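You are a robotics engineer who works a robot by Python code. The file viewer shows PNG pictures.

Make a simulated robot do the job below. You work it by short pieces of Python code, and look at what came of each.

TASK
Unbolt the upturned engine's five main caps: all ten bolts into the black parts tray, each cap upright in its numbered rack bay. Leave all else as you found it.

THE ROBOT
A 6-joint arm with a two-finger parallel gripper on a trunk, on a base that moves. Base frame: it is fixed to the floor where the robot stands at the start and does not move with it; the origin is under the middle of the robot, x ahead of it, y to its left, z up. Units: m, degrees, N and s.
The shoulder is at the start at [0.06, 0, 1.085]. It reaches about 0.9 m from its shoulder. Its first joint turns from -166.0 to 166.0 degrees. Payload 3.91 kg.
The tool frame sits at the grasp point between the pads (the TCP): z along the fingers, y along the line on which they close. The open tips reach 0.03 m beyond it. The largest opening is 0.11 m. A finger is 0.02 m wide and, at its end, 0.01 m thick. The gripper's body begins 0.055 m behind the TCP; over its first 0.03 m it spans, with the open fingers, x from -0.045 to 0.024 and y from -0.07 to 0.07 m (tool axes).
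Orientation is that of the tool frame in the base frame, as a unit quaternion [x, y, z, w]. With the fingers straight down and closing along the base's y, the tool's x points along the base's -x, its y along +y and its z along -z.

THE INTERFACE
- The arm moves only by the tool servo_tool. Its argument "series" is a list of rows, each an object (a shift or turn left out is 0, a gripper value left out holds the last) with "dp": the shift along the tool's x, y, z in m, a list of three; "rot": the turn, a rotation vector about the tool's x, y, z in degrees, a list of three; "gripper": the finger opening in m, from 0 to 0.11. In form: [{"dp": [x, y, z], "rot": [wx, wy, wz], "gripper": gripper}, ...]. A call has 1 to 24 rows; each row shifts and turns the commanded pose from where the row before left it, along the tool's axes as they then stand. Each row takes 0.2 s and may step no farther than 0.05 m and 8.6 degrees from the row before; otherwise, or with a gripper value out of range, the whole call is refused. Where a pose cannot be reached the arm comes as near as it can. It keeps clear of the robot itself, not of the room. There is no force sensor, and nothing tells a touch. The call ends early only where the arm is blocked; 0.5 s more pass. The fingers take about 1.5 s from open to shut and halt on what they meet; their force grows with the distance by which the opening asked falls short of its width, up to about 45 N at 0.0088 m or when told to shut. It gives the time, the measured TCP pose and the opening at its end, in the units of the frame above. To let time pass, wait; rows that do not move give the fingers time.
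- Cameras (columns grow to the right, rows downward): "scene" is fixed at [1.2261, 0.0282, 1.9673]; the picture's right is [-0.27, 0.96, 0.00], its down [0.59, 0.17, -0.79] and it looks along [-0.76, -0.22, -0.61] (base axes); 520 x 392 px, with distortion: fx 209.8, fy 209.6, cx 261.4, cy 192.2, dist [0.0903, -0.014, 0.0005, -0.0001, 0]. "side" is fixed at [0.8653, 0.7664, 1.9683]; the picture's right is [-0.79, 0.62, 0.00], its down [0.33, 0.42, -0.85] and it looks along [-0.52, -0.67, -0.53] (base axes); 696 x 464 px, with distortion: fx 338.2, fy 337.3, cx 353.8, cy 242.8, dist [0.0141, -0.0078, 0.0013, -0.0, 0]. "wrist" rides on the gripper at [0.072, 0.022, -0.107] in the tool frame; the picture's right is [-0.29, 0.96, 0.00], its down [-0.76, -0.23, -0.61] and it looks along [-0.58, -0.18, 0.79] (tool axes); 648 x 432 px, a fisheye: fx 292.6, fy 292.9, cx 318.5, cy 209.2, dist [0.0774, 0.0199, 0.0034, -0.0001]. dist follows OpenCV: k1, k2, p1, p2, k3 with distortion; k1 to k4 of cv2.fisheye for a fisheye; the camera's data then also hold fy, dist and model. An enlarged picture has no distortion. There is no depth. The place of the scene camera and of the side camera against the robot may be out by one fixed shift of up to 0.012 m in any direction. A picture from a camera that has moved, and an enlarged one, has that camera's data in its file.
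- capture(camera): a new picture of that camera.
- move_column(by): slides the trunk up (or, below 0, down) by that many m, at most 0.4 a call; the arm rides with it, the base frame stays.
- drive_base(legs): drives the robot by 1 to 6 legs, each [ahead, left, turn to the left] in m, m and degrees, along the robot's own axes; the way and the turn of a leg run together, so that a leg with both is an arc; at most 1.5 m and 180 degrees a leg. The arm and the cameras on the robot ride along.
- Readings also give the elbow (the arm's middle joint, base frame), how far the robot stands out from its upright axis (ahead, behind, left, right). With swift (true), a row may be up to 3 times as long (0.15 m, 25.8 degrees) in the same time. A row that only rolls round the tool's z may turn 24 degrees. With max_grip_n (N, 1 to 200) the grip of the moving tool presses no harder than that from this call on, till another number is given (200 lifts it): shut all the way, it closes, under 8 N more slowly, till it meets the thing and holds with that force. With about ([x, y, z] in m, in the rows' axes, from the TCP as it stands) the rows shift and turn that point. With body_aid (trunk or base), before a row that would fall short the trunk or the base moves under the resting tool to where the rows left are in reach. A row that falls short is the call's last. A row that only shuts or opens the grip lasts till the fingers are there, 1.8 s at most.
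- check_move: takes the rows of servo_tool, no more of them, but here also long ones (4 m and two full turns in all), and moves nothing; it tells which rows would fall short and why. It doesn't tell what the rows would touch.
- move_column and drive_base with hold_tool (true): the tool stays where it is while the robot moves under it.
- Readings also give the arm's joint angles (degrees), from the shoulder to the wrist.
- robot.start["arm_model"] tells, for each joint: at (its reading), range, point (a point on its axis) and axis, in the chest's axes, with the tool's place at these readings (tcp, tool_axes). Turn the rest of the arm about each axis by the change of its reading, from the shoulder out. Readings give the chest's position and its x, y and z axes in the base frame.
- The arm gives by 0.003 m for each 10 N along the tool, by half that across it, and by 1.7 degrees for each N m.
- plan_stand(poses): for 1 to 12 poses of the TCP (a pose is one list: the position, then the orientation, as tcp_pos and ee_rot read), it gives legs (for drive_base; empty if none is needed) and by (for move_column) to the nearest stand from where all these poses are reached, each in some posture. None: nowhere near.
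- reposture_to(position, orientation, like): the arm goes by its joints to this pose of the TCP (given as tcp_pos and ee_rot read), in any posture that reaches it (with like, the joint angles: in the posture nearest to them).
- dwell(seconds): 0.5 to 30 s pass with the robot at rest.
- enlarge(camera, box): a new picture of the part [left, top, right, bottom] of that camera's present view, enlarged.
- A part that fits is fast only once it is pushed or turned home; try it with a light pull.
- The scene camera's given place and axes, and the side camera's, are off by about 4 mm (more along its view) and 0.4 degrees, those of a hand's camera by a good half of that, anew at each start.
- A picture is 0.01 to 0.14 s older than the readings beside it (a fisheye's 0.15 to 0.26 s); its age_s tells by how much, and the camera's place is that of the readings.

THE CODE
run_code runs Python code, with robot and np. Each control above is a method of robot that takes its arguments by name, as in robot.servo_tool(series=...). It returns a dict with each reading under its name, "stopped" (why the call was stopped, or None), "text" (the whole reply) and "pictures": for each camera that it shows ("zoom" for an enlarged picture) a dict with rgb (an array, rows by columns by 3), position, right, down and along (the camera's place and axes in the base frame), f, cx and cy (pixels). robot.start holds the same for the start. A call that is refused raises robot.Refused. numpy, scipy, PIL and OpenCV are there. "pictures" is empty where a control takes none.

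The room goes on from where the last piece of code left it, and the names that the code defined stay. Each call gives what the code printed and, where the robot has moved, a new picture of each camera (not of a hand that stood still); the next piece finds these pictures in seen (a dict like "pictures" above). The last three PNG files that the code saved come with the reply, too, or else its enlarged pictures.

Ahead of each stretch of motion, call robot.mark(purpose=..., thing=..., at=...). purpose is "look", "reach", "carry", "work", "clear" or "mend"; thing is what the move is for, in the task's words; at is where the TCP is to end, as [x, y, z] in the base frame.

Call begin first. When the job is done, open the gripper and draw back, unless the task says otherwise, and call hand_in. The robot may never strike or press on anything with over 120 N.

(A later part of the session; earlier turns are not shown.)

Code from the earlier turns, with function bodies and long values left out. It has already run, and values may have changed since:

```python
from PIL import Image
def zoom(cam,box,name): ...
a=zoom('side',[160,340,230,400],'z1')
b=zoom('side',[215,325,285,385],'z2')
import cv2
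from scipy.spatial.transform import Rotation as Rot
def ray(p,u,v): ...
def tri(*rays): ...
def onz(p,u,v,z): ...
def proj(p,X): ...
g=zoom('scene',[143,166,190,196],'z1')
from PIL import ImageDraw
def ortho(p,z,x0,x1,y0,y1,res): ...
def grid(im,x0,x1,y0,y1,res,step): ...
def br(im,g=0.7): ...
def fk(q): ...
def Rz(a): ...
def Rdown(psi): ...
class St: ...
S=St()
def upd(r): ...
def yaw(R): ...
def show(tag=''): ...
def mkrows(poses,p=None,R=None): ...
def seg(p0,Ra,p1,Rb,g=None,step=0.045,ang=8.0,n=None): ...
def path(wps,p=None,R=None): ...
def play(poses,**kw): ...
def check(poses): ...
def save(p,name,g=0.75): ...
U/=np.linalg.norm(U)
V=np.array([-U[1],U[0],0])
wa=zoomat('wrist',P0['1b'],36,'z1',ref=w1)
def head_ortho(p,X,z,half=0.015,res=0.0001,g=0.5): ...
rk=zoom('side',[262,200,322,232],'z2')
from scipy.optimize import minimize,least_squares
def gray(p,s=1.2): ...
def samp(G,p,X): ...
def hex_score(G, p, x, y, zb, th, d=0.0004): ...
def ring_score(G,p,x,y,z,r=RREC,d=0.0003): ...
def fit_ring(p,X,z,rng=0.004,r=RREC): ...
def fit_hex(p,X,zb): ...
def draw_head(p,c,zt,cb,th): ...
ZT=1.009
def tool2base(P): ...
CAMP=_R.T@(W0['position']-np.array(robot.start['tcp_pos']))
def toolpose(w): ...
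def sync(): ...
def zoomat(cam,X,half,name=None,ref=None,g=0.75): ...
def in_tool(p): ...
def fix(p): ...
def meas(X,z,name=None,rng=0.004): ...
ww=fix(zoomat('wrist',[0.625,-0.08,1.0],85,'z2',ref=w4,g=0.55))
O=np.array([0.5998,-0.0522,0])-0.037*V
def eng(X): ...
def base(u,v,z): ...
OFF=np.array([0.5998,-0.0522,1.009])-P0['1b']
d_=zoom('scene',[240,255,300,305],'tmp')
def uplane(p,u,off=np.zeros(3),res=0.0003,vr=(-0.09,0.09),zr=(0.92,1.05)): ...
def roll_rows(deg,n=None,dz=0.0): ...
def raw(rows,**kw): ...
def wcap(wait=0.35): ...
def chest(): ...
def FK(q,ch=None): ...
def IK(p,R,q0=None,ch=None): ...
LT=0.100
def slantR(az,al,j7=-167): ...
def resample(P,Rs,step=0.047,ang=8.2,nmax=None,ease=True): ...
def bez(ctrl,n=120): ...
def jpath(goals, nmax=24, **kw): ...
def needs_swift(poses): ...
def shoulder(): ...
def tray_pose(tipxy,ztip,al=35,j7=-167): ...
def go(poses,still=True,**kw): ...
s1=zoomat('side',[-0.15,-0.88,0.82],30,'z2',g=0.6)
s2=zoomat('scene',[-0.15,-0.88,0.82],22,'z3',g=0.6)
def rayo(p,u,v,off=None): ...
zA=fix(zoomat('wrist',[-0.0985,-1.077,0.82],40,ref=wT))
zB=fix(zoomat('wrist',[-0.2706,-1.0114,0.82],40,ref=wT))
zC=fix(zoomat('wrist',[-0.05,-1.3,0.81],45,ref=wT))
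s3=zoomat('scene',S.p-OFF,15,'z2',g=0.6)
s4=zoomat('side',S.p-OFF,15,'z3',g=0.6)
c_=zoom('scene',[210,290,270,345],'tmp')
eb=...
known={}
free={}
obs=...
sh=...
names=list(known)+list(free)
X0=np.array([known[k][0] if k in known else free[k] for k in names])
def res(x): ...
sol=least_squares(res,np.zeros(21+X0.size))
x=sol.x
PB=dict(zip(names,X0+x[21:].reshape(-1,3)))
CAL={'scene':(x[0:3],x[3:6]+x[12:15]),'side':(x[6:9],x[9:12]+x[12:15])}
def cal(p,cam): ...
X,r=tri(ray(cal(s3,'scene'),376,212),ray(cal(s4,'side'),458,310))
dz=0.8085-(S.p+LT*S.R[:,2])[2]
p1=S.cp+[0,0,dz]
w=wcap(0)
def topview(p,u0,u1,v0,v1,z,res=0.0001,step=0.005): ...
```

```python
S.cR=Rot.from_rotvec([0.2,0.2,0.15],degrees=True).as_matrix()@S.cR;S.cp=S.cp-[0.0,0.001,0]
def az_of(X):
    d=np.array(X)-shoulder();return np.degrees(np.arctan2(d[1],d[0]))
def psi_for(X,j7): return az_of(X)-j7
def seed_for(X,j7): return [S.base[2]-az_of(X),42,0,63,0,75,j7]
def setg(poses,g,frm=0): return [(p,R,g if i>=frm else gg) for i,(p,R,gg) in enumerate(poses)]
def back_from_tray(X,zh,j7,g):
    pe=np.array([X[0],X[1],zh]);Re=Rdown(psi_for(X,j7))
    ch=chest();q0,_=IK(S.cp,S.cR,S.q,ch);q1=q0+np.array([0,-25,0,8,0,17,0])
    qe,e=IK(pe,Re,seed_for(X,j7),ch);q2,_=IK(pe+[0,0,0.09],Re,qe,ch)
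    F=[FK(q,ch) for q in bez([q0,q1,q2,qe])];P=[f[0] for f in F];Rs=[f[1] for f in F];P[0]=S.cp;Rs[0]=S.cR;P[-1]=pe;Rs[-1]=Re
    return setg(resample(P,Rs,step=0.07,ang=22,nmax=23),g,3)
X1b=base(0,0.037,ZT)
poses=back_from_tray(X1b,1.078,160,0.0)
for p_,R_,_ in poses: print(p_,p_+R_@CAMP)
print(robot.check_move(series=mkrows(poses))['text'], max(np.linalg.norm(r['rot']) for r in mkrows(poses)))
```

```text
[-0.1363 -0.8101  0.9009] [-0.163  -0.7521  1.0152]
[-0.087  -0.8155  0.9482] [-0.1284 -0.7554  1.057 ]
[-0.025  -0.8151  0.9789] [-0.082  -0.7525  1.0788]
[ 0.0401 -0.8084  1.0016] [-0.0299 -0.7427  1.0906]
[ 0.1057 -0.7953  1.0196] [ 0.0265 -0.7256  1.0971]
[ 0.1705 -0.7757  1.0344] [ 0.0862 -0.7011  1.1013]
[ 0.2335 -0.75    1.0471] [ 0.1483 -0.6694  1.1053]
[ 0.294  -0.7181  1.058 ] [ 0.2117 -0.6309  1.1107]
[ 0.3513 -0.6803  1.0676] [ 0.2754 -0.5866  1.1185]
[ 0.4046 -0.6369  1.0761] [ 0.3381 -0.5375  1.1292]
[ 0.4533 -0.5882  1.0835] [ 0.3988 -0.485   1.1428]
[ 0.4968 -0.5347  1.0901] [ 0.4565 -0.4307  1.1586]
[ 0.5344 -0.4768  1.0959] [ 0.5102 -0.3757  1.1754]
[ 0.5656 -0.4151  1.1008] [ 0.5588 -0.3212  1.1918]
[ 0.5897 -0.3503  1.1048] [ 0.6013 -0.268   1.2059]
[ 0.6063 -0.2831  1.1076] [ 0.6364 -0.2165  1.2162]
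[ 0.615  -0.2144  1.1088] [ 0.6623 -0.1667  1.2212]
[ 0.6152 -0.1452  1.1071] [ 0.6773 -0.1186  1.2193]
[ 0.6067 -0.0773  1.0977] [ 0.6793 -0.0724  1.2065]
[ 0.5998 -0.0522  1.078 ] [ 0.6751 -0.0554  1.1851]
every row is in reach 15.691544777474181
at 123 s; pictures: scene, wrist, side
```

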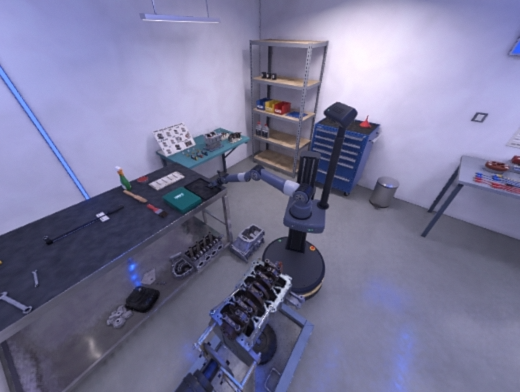

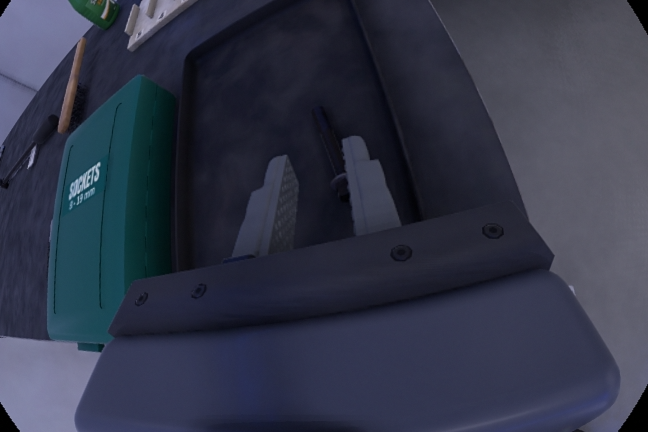

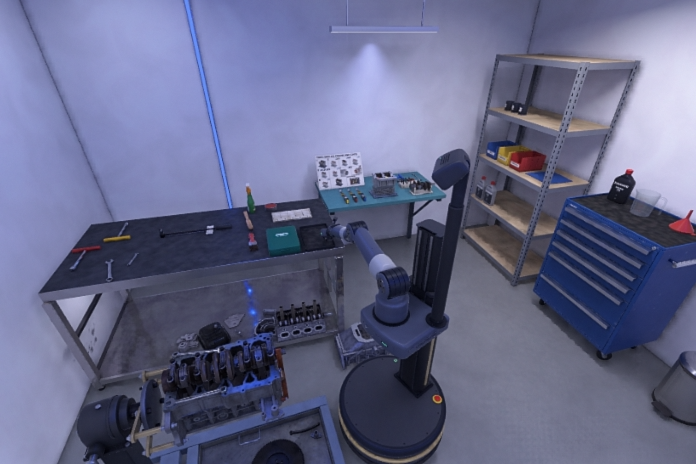

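```python
robot.mark(purpose='reach',thing='cap 1 bolt',at=[float(X1b[0]),float(X1b[1]),1.04])
poses=back_from_tray(X1b,1.078,160,0.004)
go(poses);show()
c,th,p=meas(X1b,ZT,'z1');show();print(eng(c))
wv=fix(zoomat('wrist',base(0.02,0.02,1.0),80,'z2',ref=S.w,g=0.55))
```

```text
t 128.5 p [ 0.6002 -0.0544  1.0765] yaw -165.6 z [ 0.0062 -0.0012 -1.    ] gap 0.0037 q [  5.8  41.2   0.   60.2   0.1  78.2 159.8] base [-0.0011  0.      0.    ] stop None | cmd-meas mm [-0.4  2.2  1.5] deg [0.1 0.4 0.2]
bolt [ 0.5975 -0.0525  1.009 ] r 0.00414 sc 0.98 hexoff [0.15 0.07] th 8.2 sc 0.80 in tool mm [-1.85 -1.31 66.77]
 t 128.5 p [ 0.5992 -0.0533  1.0758] yaw -165.5 z [ 0.0062  0.0002 -1.    ] gap 0.0037 q [  5.8  41.2   0.   60.2   0.1  78.2 159.8] base [-0.0011  0.      0.    ] stop None | cmd-meas mm [0.6 1.1 2.2] deg [-0.   0.4  0.1]
[-0.0021  0.0359  1.009 ]
at 129 s; pictures: scene, wrist, side, z1.png, z2.png
```

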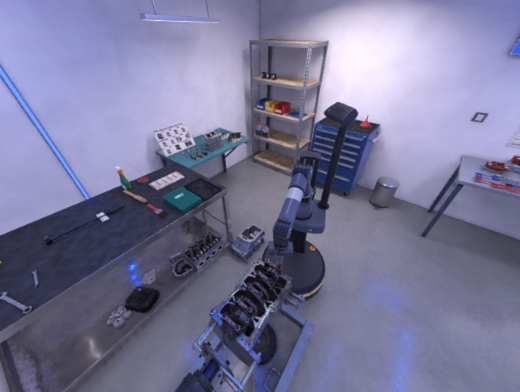

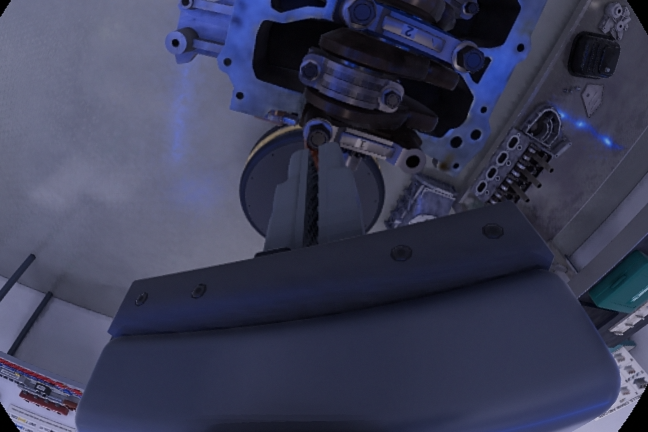

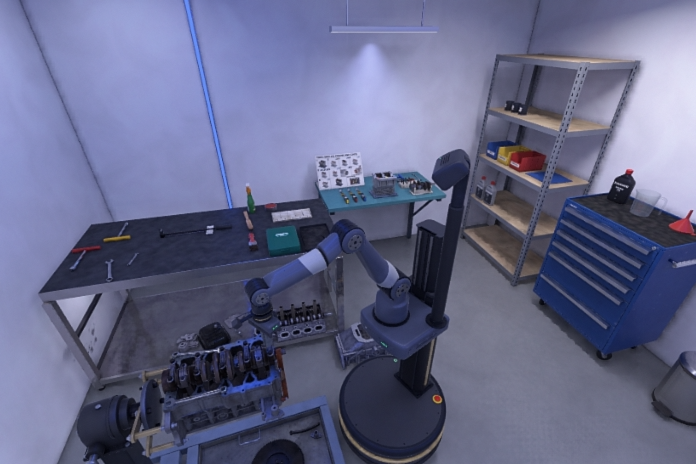

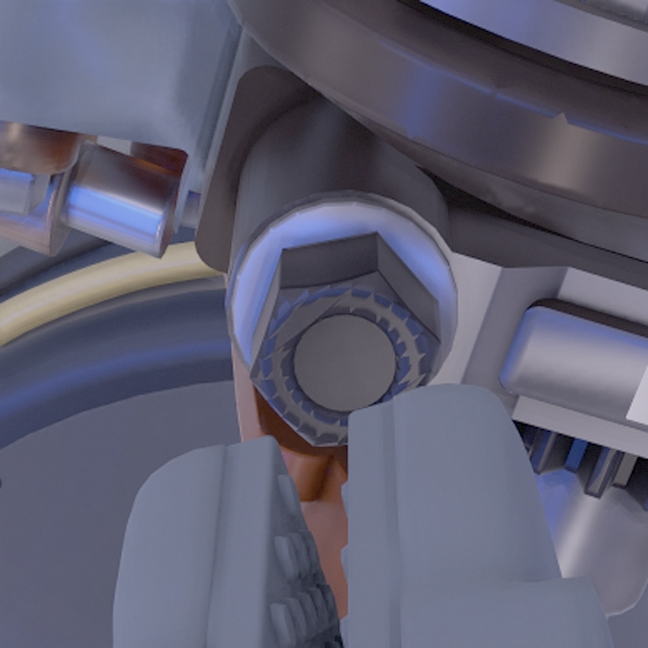

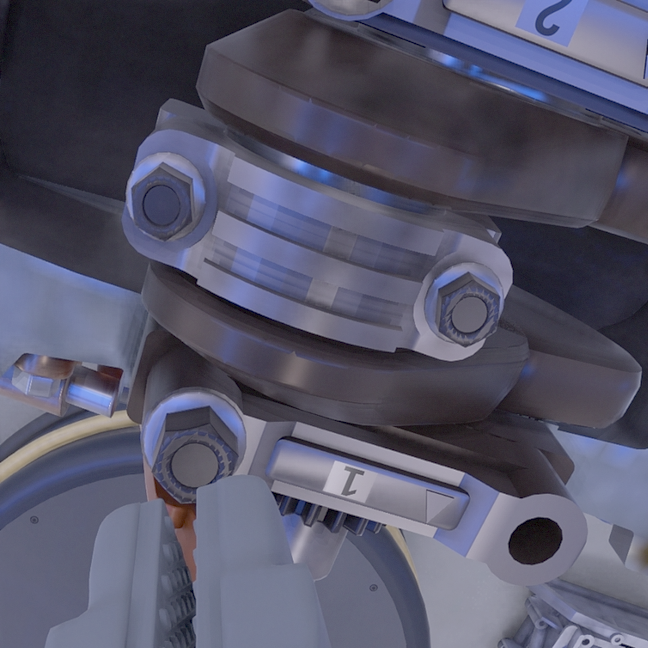

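```python
t=S.R.T@(c-S.p)
dw=S.cR@np.array([t[0],t[1],0])-0.0015*U
zc=S.cp[2]-(t[2]-0.001-0.03)   # commanded z at first touch
print(zc)
xy=S.cp[:2]+dw[:2]
go([(np.r_[xy,zc+0.018],S.cR,None),(np.r_[xy,zc+0.005],S.cR,None),(np.r_[xy,zc],S.cR,None),(np.r_[xy,zc-0.006],S.cR,None)]);show()
robot.mark(purpose='work',thing='cap 1 bolt',at=[float(x) for x in S.p])
w=wcap(0);show();pa=fix(zoomat('wrist',c,36,'z1',ref=w,g=0.5))
raw(roll_rows(40,n=3)+[{}]);show()
w=wcap(0);show();pb=fix(zoomat('wrist',c,36,'z2',ref=w,g=0.5))
_=zoomat('side',c-OFF,15,'z3',g=0.6)
```

```text
1.0422340254259463
 t 129.6 p [ 0.5971 -0.0518  1.0405] yaw -165.7 z [ 0.0082 -0.001  -1.    ] gap 0.0037 q [  5.7  42.6   0.   64.4   0.1  72.5 159.9] base [-0.0011  0.      0.    ] stop None | cmd-meas mm [-0.8  0.9 -4.3] deg [0.1 0.5 0.4]
 t 129.6 p [ 0.5961 -0.0518  1.0399] yaw -165.5 z [ 0.0091  0.0014 -1.    ] gap 0.0037 q [  5.7  42.6   0.   64.4   0.1  72.5 159.9] base [-0.0011  0.      0.    ] stop None | cmd-meas mm [ 0.2  0.9 -3.6] deg [-0.1  0.5  0.1]
 t 130.6 p [ 0.5962 -0.0517  1.0417] yaw -125.7 z [ 0.0027 -0.0009 -1.    ] gap 0.0032 q [  5.5  42.6   0.   64.3   0.   72.8 120.3] base [-0.0011  0.      0.    ] stop None | cmd-meas mm [ 0.1  0.8 -5.5] deg [0.  0.2 0.3]
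 t 130.6 p [ 0.5954 -0.052   1.0408] yaw -125.7 z [ 0.0051  0.0003 -1.    ] gap 0.0032 q [  5.5  42.6   0.   64.3   0.   72.8 120.3] base [-0.0011  0.      0.    ] stop None | cmd-meas mm [ 0.9  1.1 -4.6] deg [-0.   0.3  0.3]
at 131 s; pictures: scene, wrist, side, z1.png, z2.png, z3.png
```

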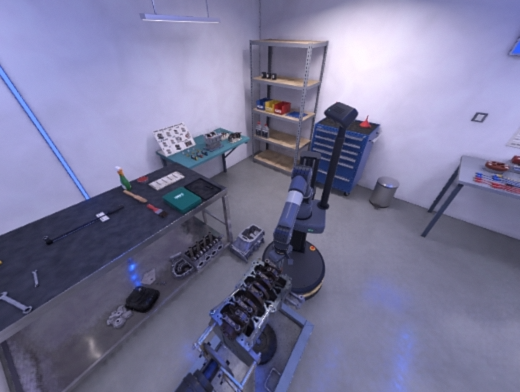

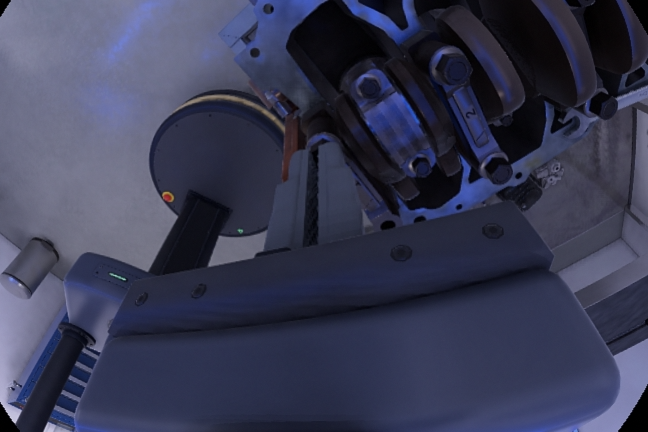

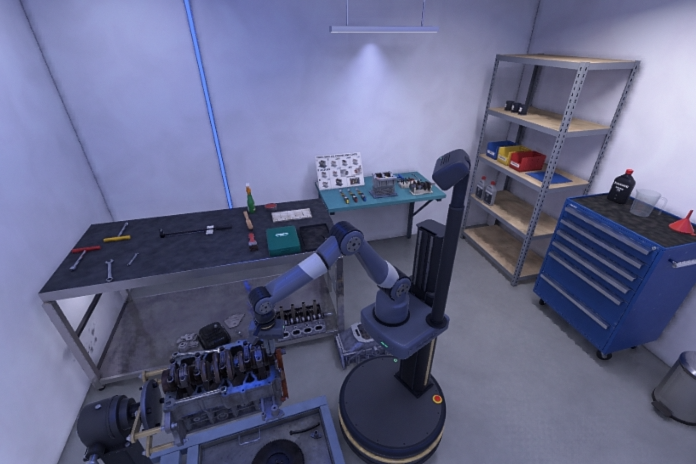

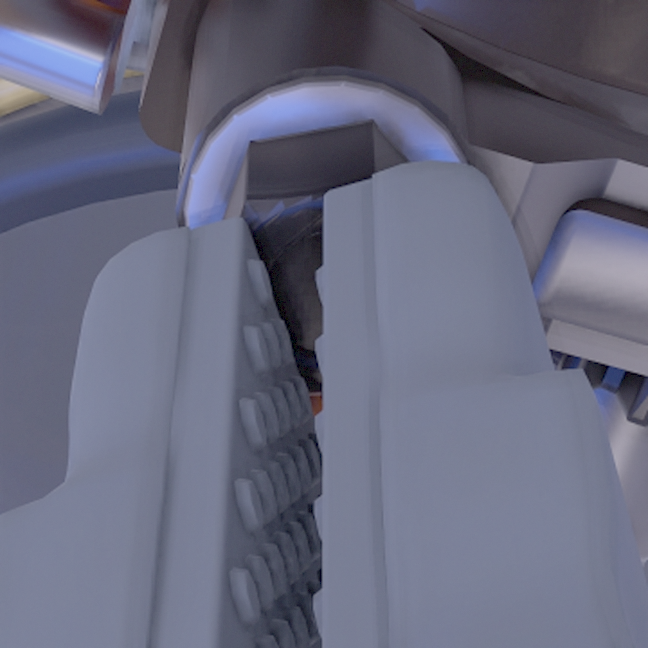

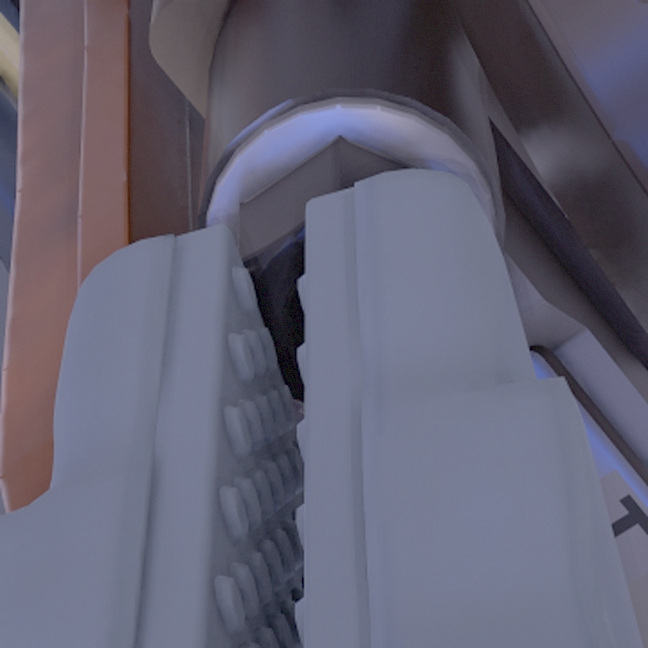

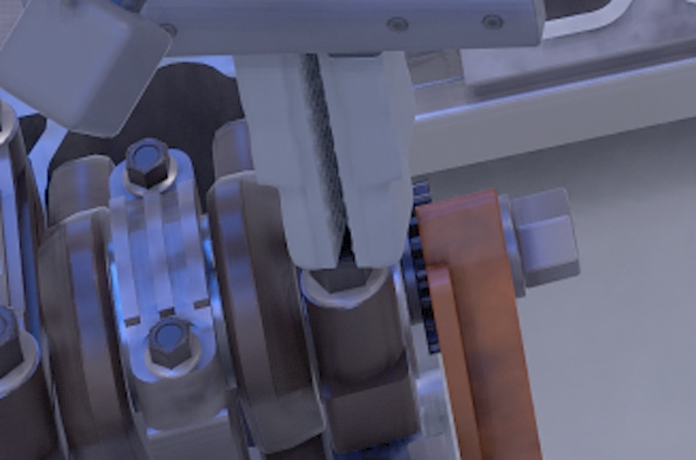

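```python
def hex_only(p,X,zb,rng=1.5):
    # angle from the base edges that face the camera (top hidden by the fingers)
    G=gray(p);best=[]
    for th in np.arange(0,60,2.):
        for dx in np.arange(-rng,rng+.01,.375):
            for dy in np.arange(-rng,rng+.01,.375):
                best.append((hex_score(G,p,X[0]+dx*1e-3,X[1]+dy*1e-3,zb,th),th,dx,dy))
    return max(best)
for p_ in (pa,pb): print(hex_only(p_,c,0.999))
ims=[head_ortho(p_,c,0.999) for p_ in (p,pa,pb)]
Image.fromarray(np.hstack(ims)).save('o1.png')
```

```text
(np.float64(0.3238159501495287), np.float64(32.0), np.float64(1.5), np.float64(-1.5))
(np.float64(0.5930869527931586), np.float64(16.0), np.float64(1.5), np.float64(-0.375))
at 131 s; pictures: o1.png
```

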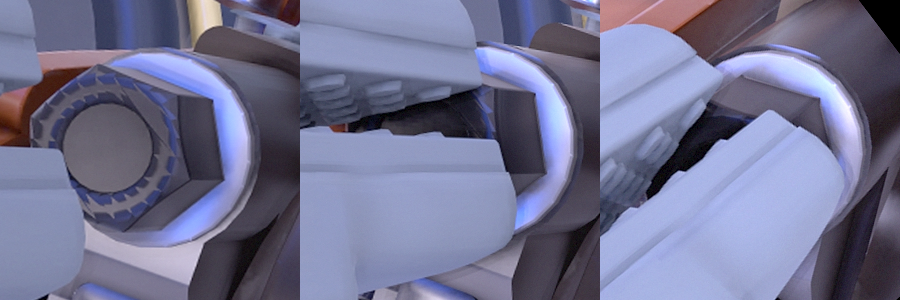

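```python
raw([{'dp':[0,0,0.004]},{'dp':[0,0,0.003]}]+roll_rows(40,n=5)+[{}]);show()
w=wcap(0);show();pc=fix(zoomat('wrist',c,36,'z1',ref=w,g=0.5))
ims=[head_ortho(p_,c,0.999) for p_ in (pa,pb,pc)]
Image.fromarray(np.hstack(ims)).save('o1.png')
_=zoomat('side',c-OFF,15,'z3',g=0.6)
```

```text
t 132.3 p [ 0.5978 -0.0524  1.0417] yaw -85.5 z [ 0.0099 -0.001  -0.9999] gap 0.0038 q [ 5.7 42.7  0.  64.3  0.  72.4 80. ] base [-0.0011  0.      0.    ] stop None | cmd-meas mm [ -1.5   1.5 -12.5] deg [0.1 0.6 0.1]
 t 132.3 p [ 0.5968 -0.053   1.0404] yaw -85.6 z [ 0.0124 -0.0005 -0.9999] gap 0.0038 q [ 5.7 42.7  0.  64.3  0.  72.4 80. ] base [-0.0011  0.      0.    ] stop None | cmd-meas mm [ -0.5   2.1 -11.2] deg [0.  0.7 0.2]
at 132 s; pictures: scene, wrist, side, z1.png, o1.png, z3.png
```

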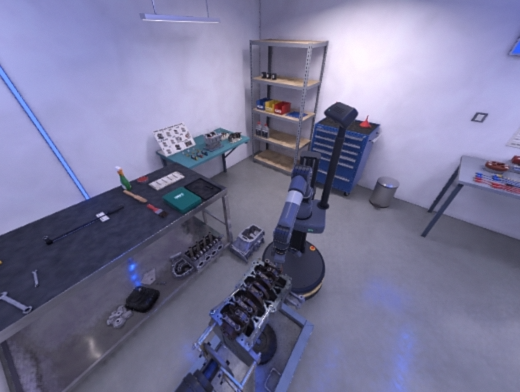

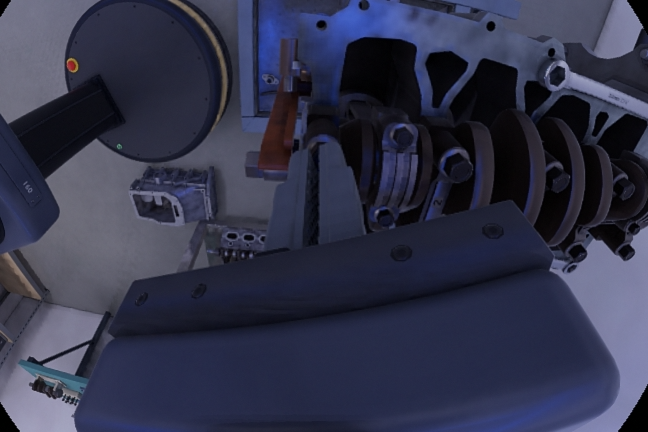

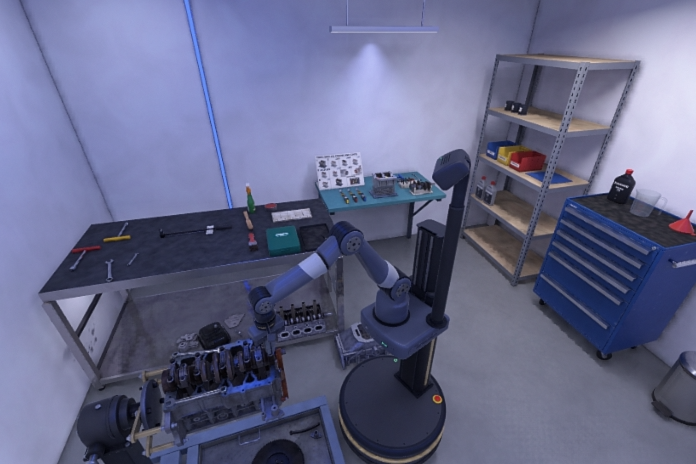

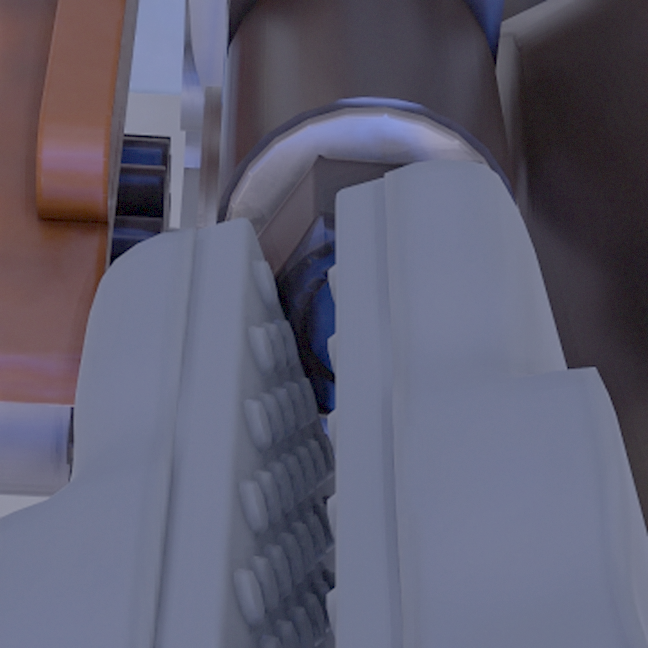

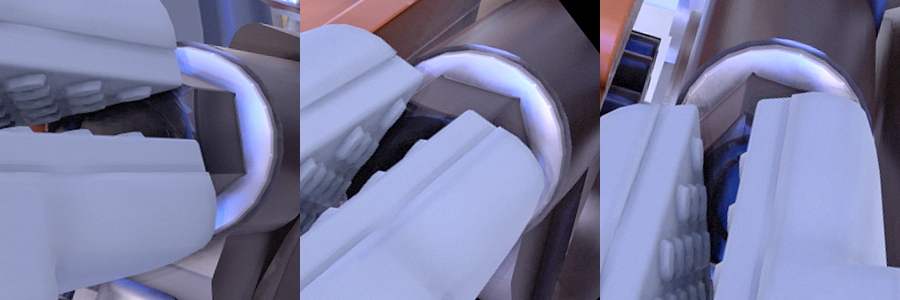

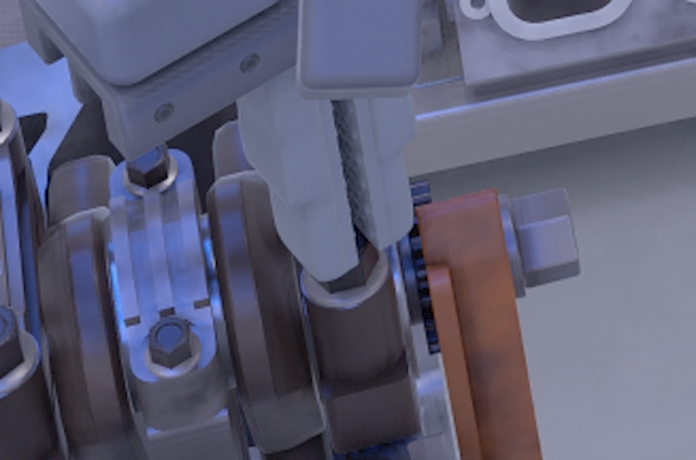

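```python
robot.mark(purpose='mend',thing='cap 1 bolt',at=[0.594,-0.050,1.032])
Bc=np.r_[xy+0.0015*U[:2],0]   # bolt axis in commanded coordinates
Ra=Rdown(-20)
pu=np.r_[S.cp[:2],zc+0.010];ph=Bc-0.005*U+[0,0,zc+0.016]
poses=[(np.r_[S.cp[:2],zc],S.cR,None),(pu,S.cR,0.021)]+seg(pu,S.cR,ph,Ra,g=0.021,ang=20)
go(poses);show()
c,th,p=meas(X1b,ZT,'z1');show();print(eng(c))
```

```text
t 134.0 p [ 0.5927 -0.0525  1.0585] yaw -19.9 z [ 0.0063  0.0009 -1.    ] gap 0.0209 q [ 5.5 41.1  0.  63.6  0.  74.9 14.4] base [-0.0011  0.      0.    ] stop None | cmd-meas mm [ 0.3  2.8 -0.3] deg [-0.1  0.4 -0.1]
bolt [ 0.5999 -0.054   1.009 ] r 0.00409 sc 0.63 hexoff [-0.77 -0.45] th 8.5 sc 0.78 in tool mm [-5.64  0.96 47.93]
 t 134.0 p [ 0.5941 -0.053   1.0569] yaw -19.8 z [ 0.0041 -0.0004 -1.    ] gap 0.0209 q [ 5.5 41.1  0.  63.6  0.  74.9 14.4] base [-0.0011  0.      0.    ] stop None | cmd-meas mm [-1.1  3.3  1.3] deg [ 0.   0.2 -0.2]
[0.0007 0.0353 1.009 ]
at 134 s; pictures: scene, wrist, side, z1.png
```

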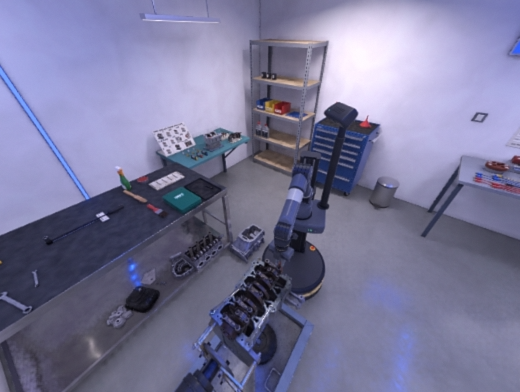

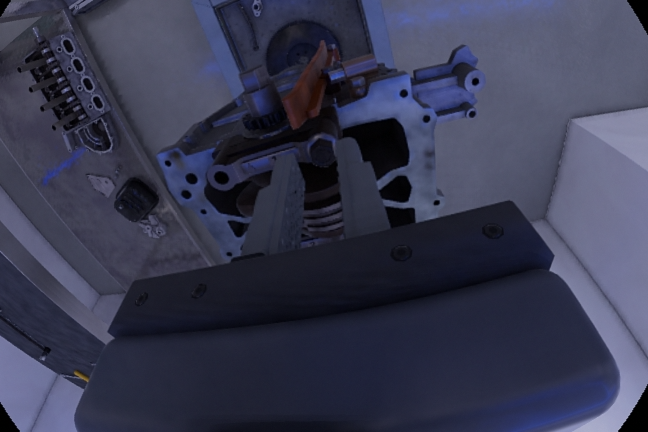

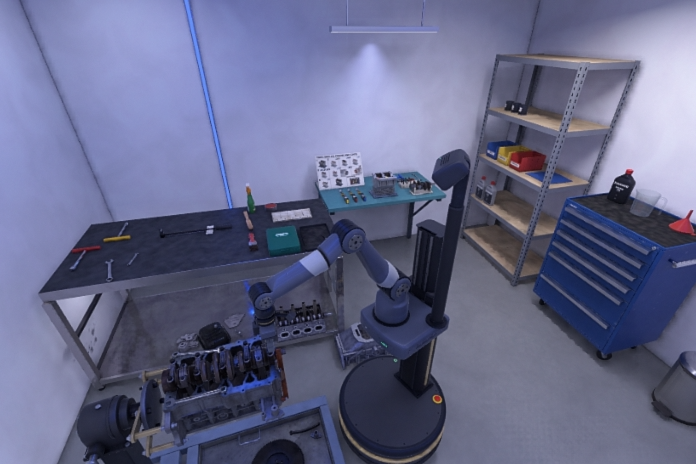

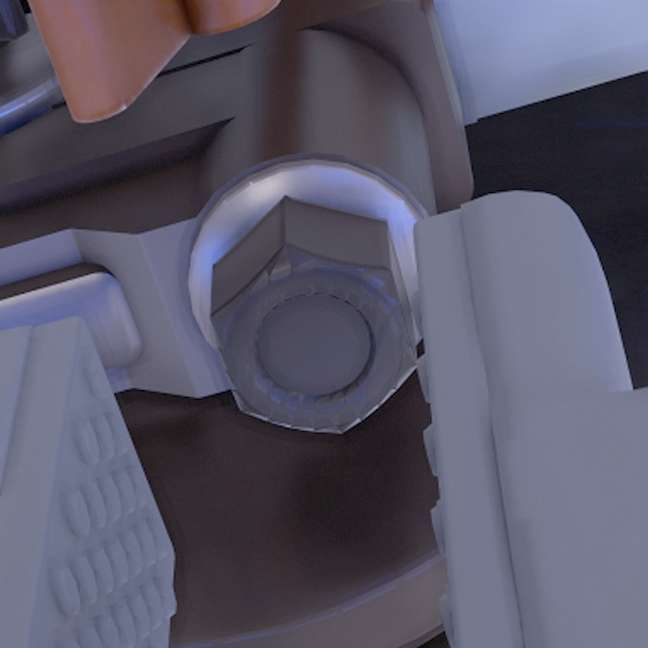

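```python
t=S.R.T@(c-S.p)
Ra=Rdown(-21.5)
Bw=S.cp+S.cR@t        # head centre (recess floor) in commanded coordinates
def grip_pose(Bw,psi,xo,depth=0.0075):
    R=Rdown(psi);return Bw-R@np.array([xo,0,0.03-depth]),R
pg,Rg=grip_pose(Bw,-21.5,-0.005)
go(seg(S.cp,S.cR,pg,Rg,n=3),still=False);show()
robot.mark(purpose='work',thing='cap 1 bolt',at=[float(x) for x in pg])
raw([{'gripper':0.0}]);show()
go([(*grip_pose(Bw,-21.5+a_,-0.005),None) for a_ in (7,14,21,28)]);show()
c2,th,p=meas(X1b,ZT,'z1');show()
_=zoomat('side',c-OFF,15,'z3',g=0.6)
```

```text
t 134.9 p [ 0.5934 -0.0504  1.0322] yaw -21.6 z [ 0.002  -0.0004 -1.    ] gap 0.0209 q [ 5.4 42.7  0.  65.6 -0.1 71.5 16.1] base [-0.0011  0.      0.    ] stop None | cmd-meas mm [0.5 1.5 0.6] deg [0.  0.1 0.1]
 t 135.5 p [ 0.5932 -0.0508  1.0326] yaw -21.6 z [ 0.0016 -0.0023 -1.    ] gap 0.0128 q [ 5.4 42.7  0.  65.5 -0.1 71.6 16.1] base [-0.0011  0.      0.    ] stop None | cmd-meas mm [0.7 1.9 0.2] deg [0.1 0.1 0.1]
 t 136.8 p [ 0.5927 -0.0533  1.0328] yaw 6.5 z [ 0.0003 -0.006  -1.    ] gap 0.0128 q [  5.6  42.7   0.   65.6  -0.3  71.6 -12. ] base [-0.0011  0.      0.    ] stop None | cmd-meas mm [0.9 2.  0. ] deg [ 0.3  0.  -0. ]
bolt [ 0.5979 -0.0535  1.009 ] r 0.00427 sc 0.77 hexoff [-0.06 -0.36] th 25.9 sc 0.54 in tool mm [-5.09 -0.27 22.51]
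 t 136.8 p [ 0.5928 -0.0537  1.0315] yaw 6.4 z [-0.0001 -0.0053 -1.    ] gap 0.0128 q [  5.6  42.7   0.   65.6  -0.3  71.6 -12. ] base [-0.0011  0.      0.    ] stop None | cmd-meas mm [0.9 2.4 1.3] deg [ 0.3 -0.   0.1]
at 137 s; pictures: scene, wrist, side, z1.png, z3.png
```

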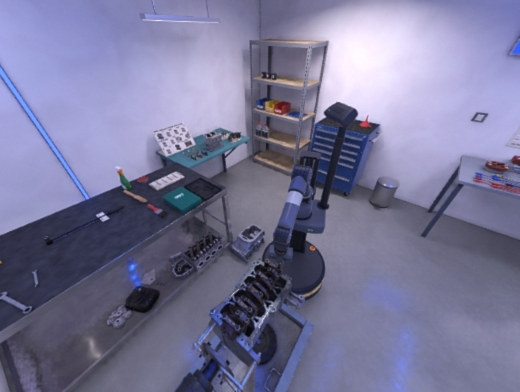

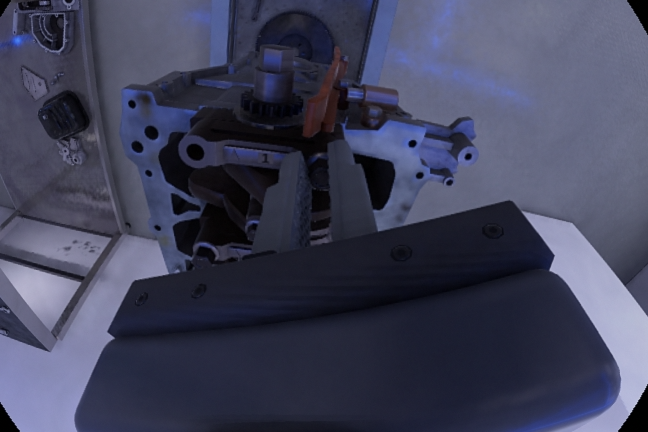

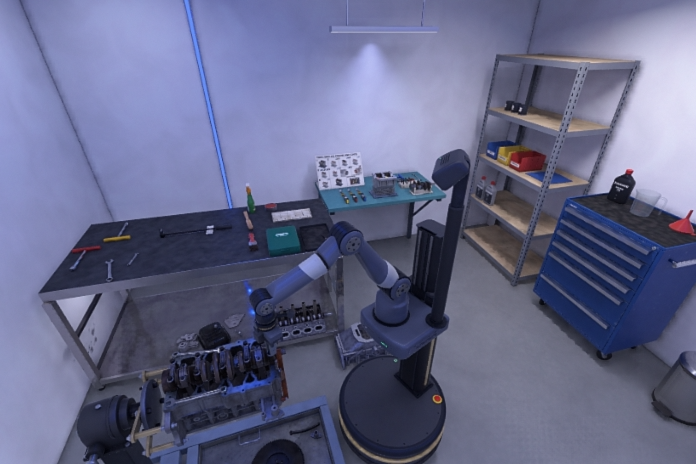

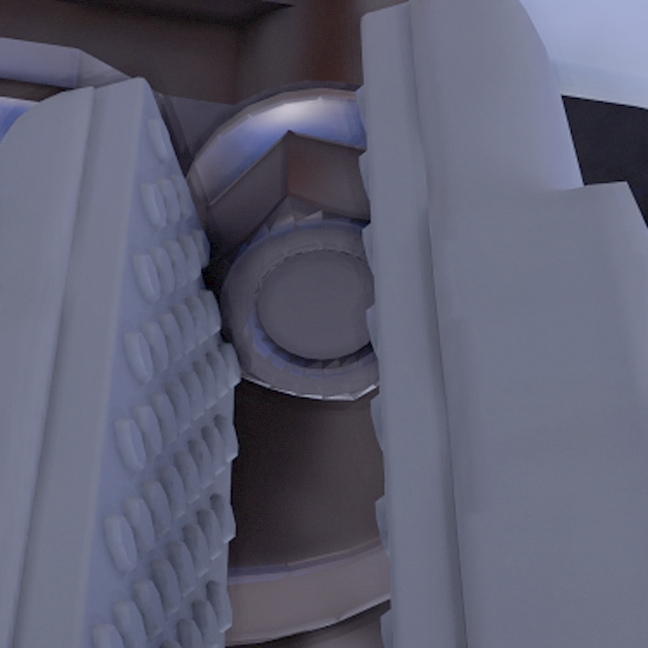

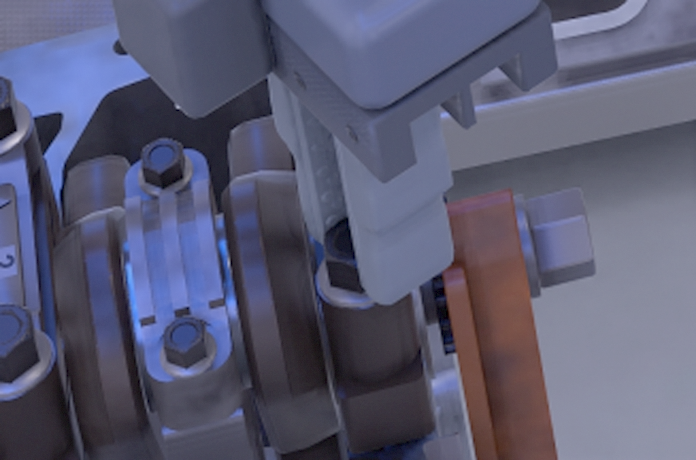

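```python
e0=S.cp-S.p
for a_ in (35,42,49,56,63,70):
    go([(*grip_pose(Bw,-21.5+a_,-0.005),None)],still=False)
    pa_=S.p.copy();wcap(0);e=S.cp-(S.p+pa_)/2
    er=Rot.from_matrix(S.cR@S.R.T).as_rotvec(degrees=True)
    print(a_,'err uvz mm',np.round([e@U*1e3,e@V*1e3,e[2]*1e3],1),'deg',np.round(er,2),'gap',S.gap)
    if abs(er[2])>0.7 or abs(S.gap-0.0128)>0.0006 or np.linalg.norm(e-e0)>0.003: break
c2,th,p=meas(X1b,ZT,'z1');show()
_=zoomat('side',c-OFF,15,'z3',g=0.6)
_=zoomat('scene',c-OFF,15,'z2',g=0.6)
```

```text
35 err uvz mm [-1.   1.8 -1. ] deg [ 0.28 -0.08 -0.04] gap 0.0128
42 err uvz mm [-0.2  1.9 -0.2] deg [ 0.2  -0.09 -0.12] gap 0.0128
49 err uvz mm [-0.6  2.2  0.1] deg [0.35 0.02 0.31] gap 0.0128
56 err uvz mm [-0.5  2.8 -0.5] deg [ 0.16 -0.03 -0.11] gap 0.0128
63 err uvz mm [-1.2  2.6  0. ] deg [ 0.26 -0.05  0.21] gap 0.0128
70 err uvz mm [ 0.1  2.9 -0.7] deg [ 0.39 -0.01  0.  ] gap 0.0128
bolt [ 0.5988 -0.0534  1.009 ] r 0.00438 sc 0.76 hexoff [ 0.22 -0.2 ] th 8.0 sc 0.48 in tool mm [-5.75 -0.53 24.14]
 t 140.6 p [ 0.5945 -0.0572  1.0332] yaw 48.5 z [-0.0002 -0.0067 -1.    ] gap 0.0128 q [  6.   43.1   0.   64.9  -0.3  71.9 -54.4] base [-0.0011  0.      0.    ] stop None | cmd-meas mm [ 0.7  2.6 -0.4] deg [ 0.4 -0.   0. ]
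at 141 s; pictures: scene, wrist, side, z1.png, z3.png, z2.png
```

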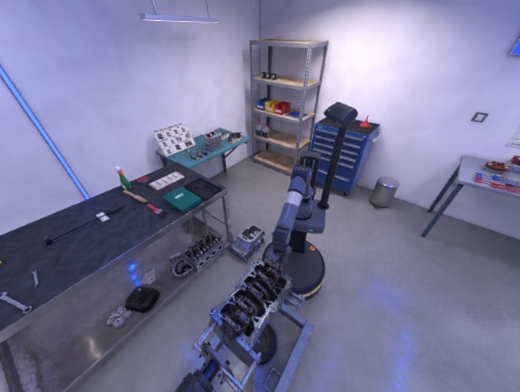

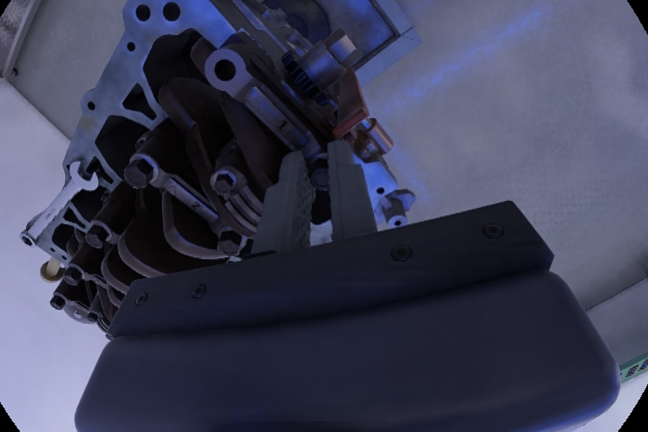

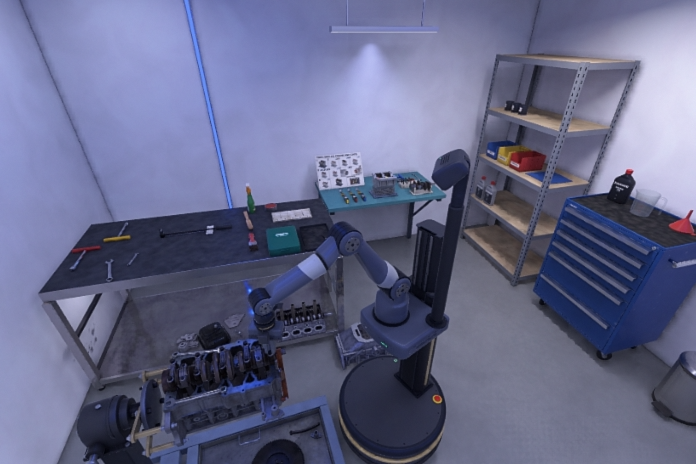

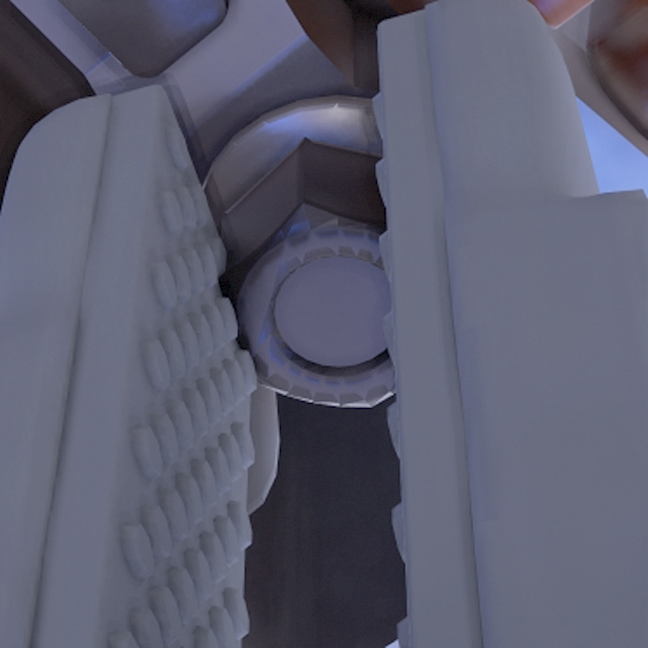

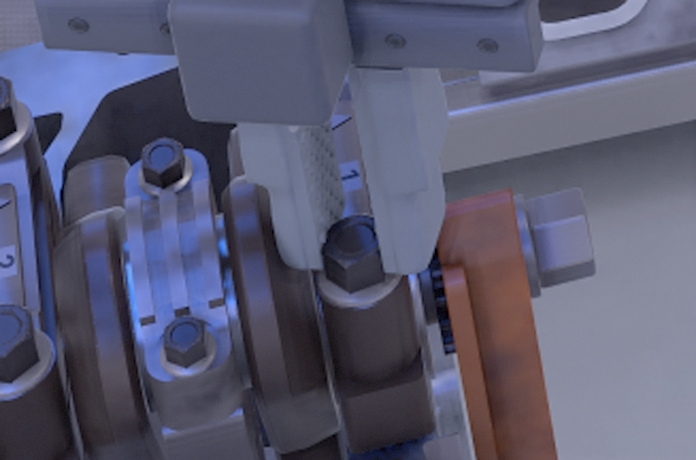

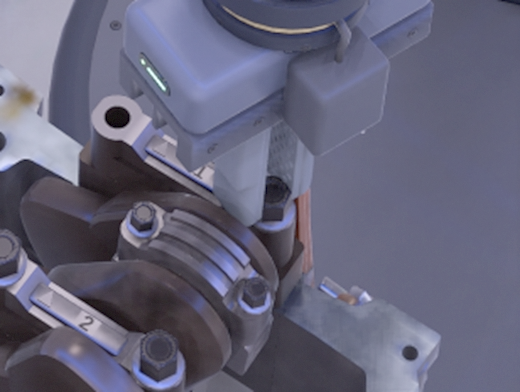

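```python
Bw[:2]-=np.array([0.0003,0.001])
pup=S.cp+[0,0,0.019]
zc=Bw[2]+0.001+0.03
psi0=psi_for(X1b,165)
raw([{'gripper':0.0165},{'dp':[0,0,-0.019]}])
pc_=np.r_[Bw[:2],zc+0.009];R1=Rdown(yaw(S.cR)-20)
go([(pc_,R1,0.005)],still=False,swift=True) if False else None
dps=S.cR.T@(pc_-S.cp)
rows=[{'dp':[float(x) for x in dps],'rot':[0,0,8],'gripper':0.005}]+roll_rows(psi0-(yaw(S.cR)-8))+[{'dp':[0,0,0.009]},{'dp':[0,0,0.010]},{}]
raw(rows);show()
w=wcap(0);pa=fix(zoomat('wrist',c,36,'z1',ref=w,g=0.5))
raw(roll_rows(40,n=3)+[{}]);show()
w=wcap(0);pb=fix(zoomat('wrist',c,36,'z2',ref=w,g=0.5))
Image.fromarray(np.hstack([head_ortho(p_,c,0.999) for p_ in (pa,pb)])).save('o1.png')
```

```text
t 144.5 p [ 0.5993 -0.0514  1.0415] yaw -170.6 z [ 0.01    0.0008 -1.    ] gap 0.0056 q [  5.6  43.    0.   63.8   0.1  72.6 165.1] base [-0.0011  0.      0.    ] stop None | cmd-meas mm [ -1.   -0.4 -10.2] deg [-0.   0.6  0. ]
 t 145.6 p [ 0.5991 -0.0515  1.0417] yaw -130.8 z [ 0.008 -0.003 -1.   ] gap 0.0056 q [  5.6  43.    0.   63.6   0.   72.9 125.3] base [-0.0011  0.      0.    ] stop None | cmd-meas mm [ -0.8  -0.3 -10.4] deg [0.2 0.5 0.3]
at 146 s; pictures: scene, wrist, side, z1.png, z2.png, o1.png
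```

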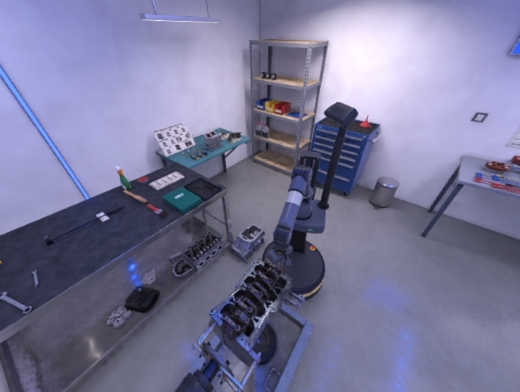

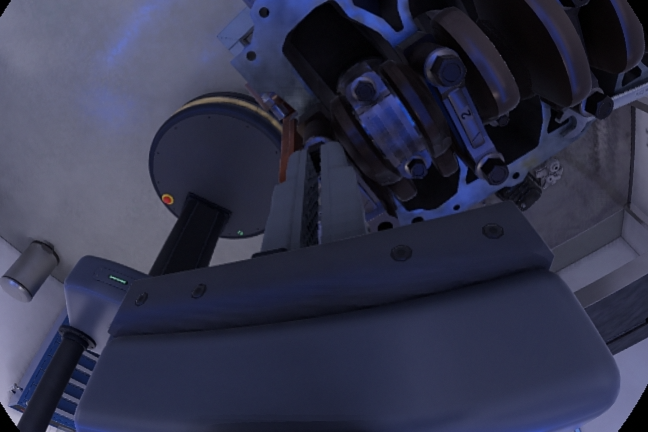

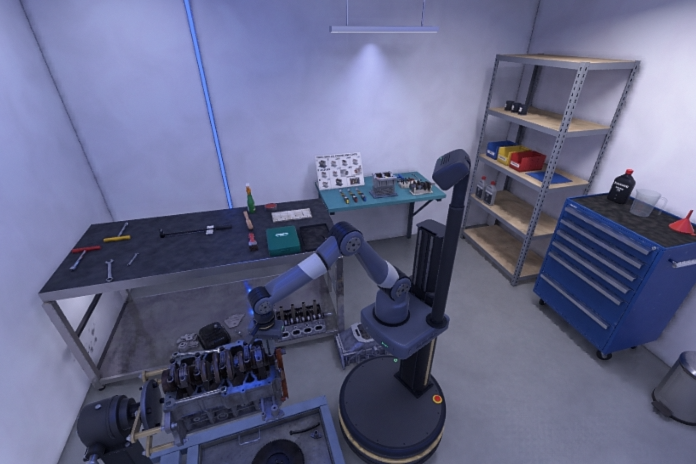

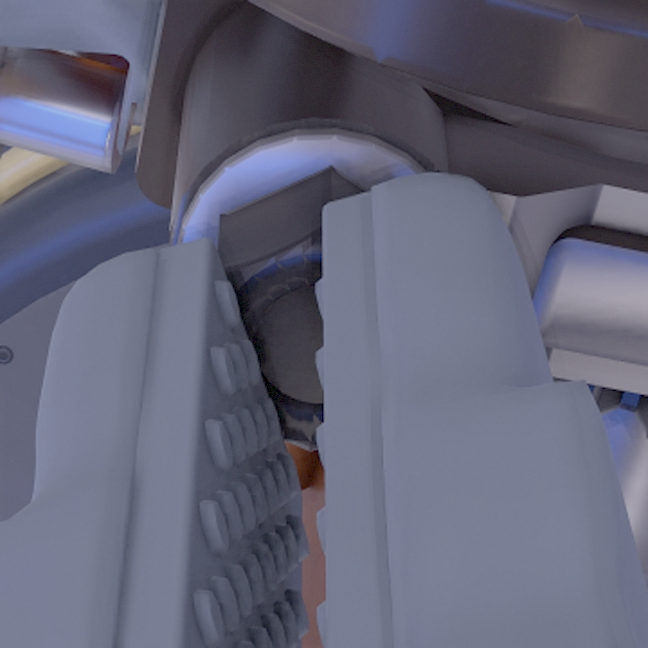

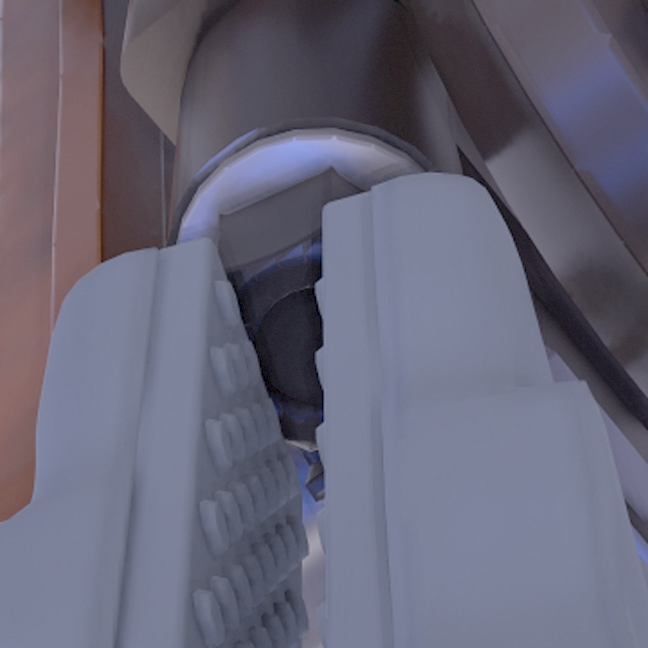

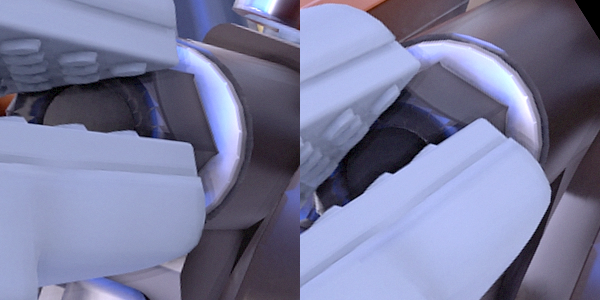

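```python
robot.mark(purpose='work',thing='cap 1 bolt',at=[float(x) for x in S.p])
PITCH=0.0015
def spin_rows(deg,dz=0.0):
    # eased roll: short first row, then full rows
    sg=np.sign(deg);n=int(np.ceil((abs(deg)-8)/23.9))
    return [{'rot':[0,0,-8*sg]}]+roll_rows(deg-8*sg,n=n,dz=dz)
def zmeas():
    za=S.r['tcp_pos'][2];wcap(0);return (za+S.p[2])/2
def strip(ps,name,box=(120,60,520,400)):
    ims=[np.array(Image.fromarray(br(p['rgb'],0.5)).crop(box).resize((300,255))) for p in ps]
    while len(ims)%4: ims.append(0*ims[0])
    Image.fromarray(np.vstack([np.hstack(ims[i:i+4]) for i in range(0,len(ims),4)])).save(name+'.png')
def tipzoom(): return robot.enlarge(camera='wrist',box=[282,112,354,184])['pictures']['zoom']
def fric_stroke(deg,pen=0.009,lift=0.004,pics=None):
    raw([{'dp':[0,0,-(pen+lift)]}]+spin_rows(-deg)+[{'dp':[0,0,lift+0.001]},{'dp':[0,0,pen-0.001]}])
    if pics is not None: pics.append(tipzoom())
    raw(spin_rows(deg,dz=deg/360*PITCH)+[{}])
    if pics is not None: pics.append(tipzoom())
pics=[tipzoom()]
raw([{'dp':[0,0,-0.001]}]+spin_rows(290,dz=0.0016)+[{}]);total=400;pics.append(tipzoom())
print(total,zmeas(),1.041+total/360*PITCH,S.cp[2])
for k in range(3):
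    fric_stroke(330,pics=pics);total+=330;print(total,zmeas(),1.041+total/360*PITCH,S.cp[2],S.q[6])
strip(pics,'o1')
```

```text
400 1.0428770920538017 1.0426666666666666 1.0339016388493434
730 1.0444611373837784 1.0440416666666665 1.0352766388493424 -164.6
1060 1.044973086813891 1.0454166666666667 1.0366516388493414 -164.6
1390 1.0465874312794903 1.0467916666666666 1.0380266388493404 -164.8
at 171 s; pictures: scene, wrist, side, o1.png
```

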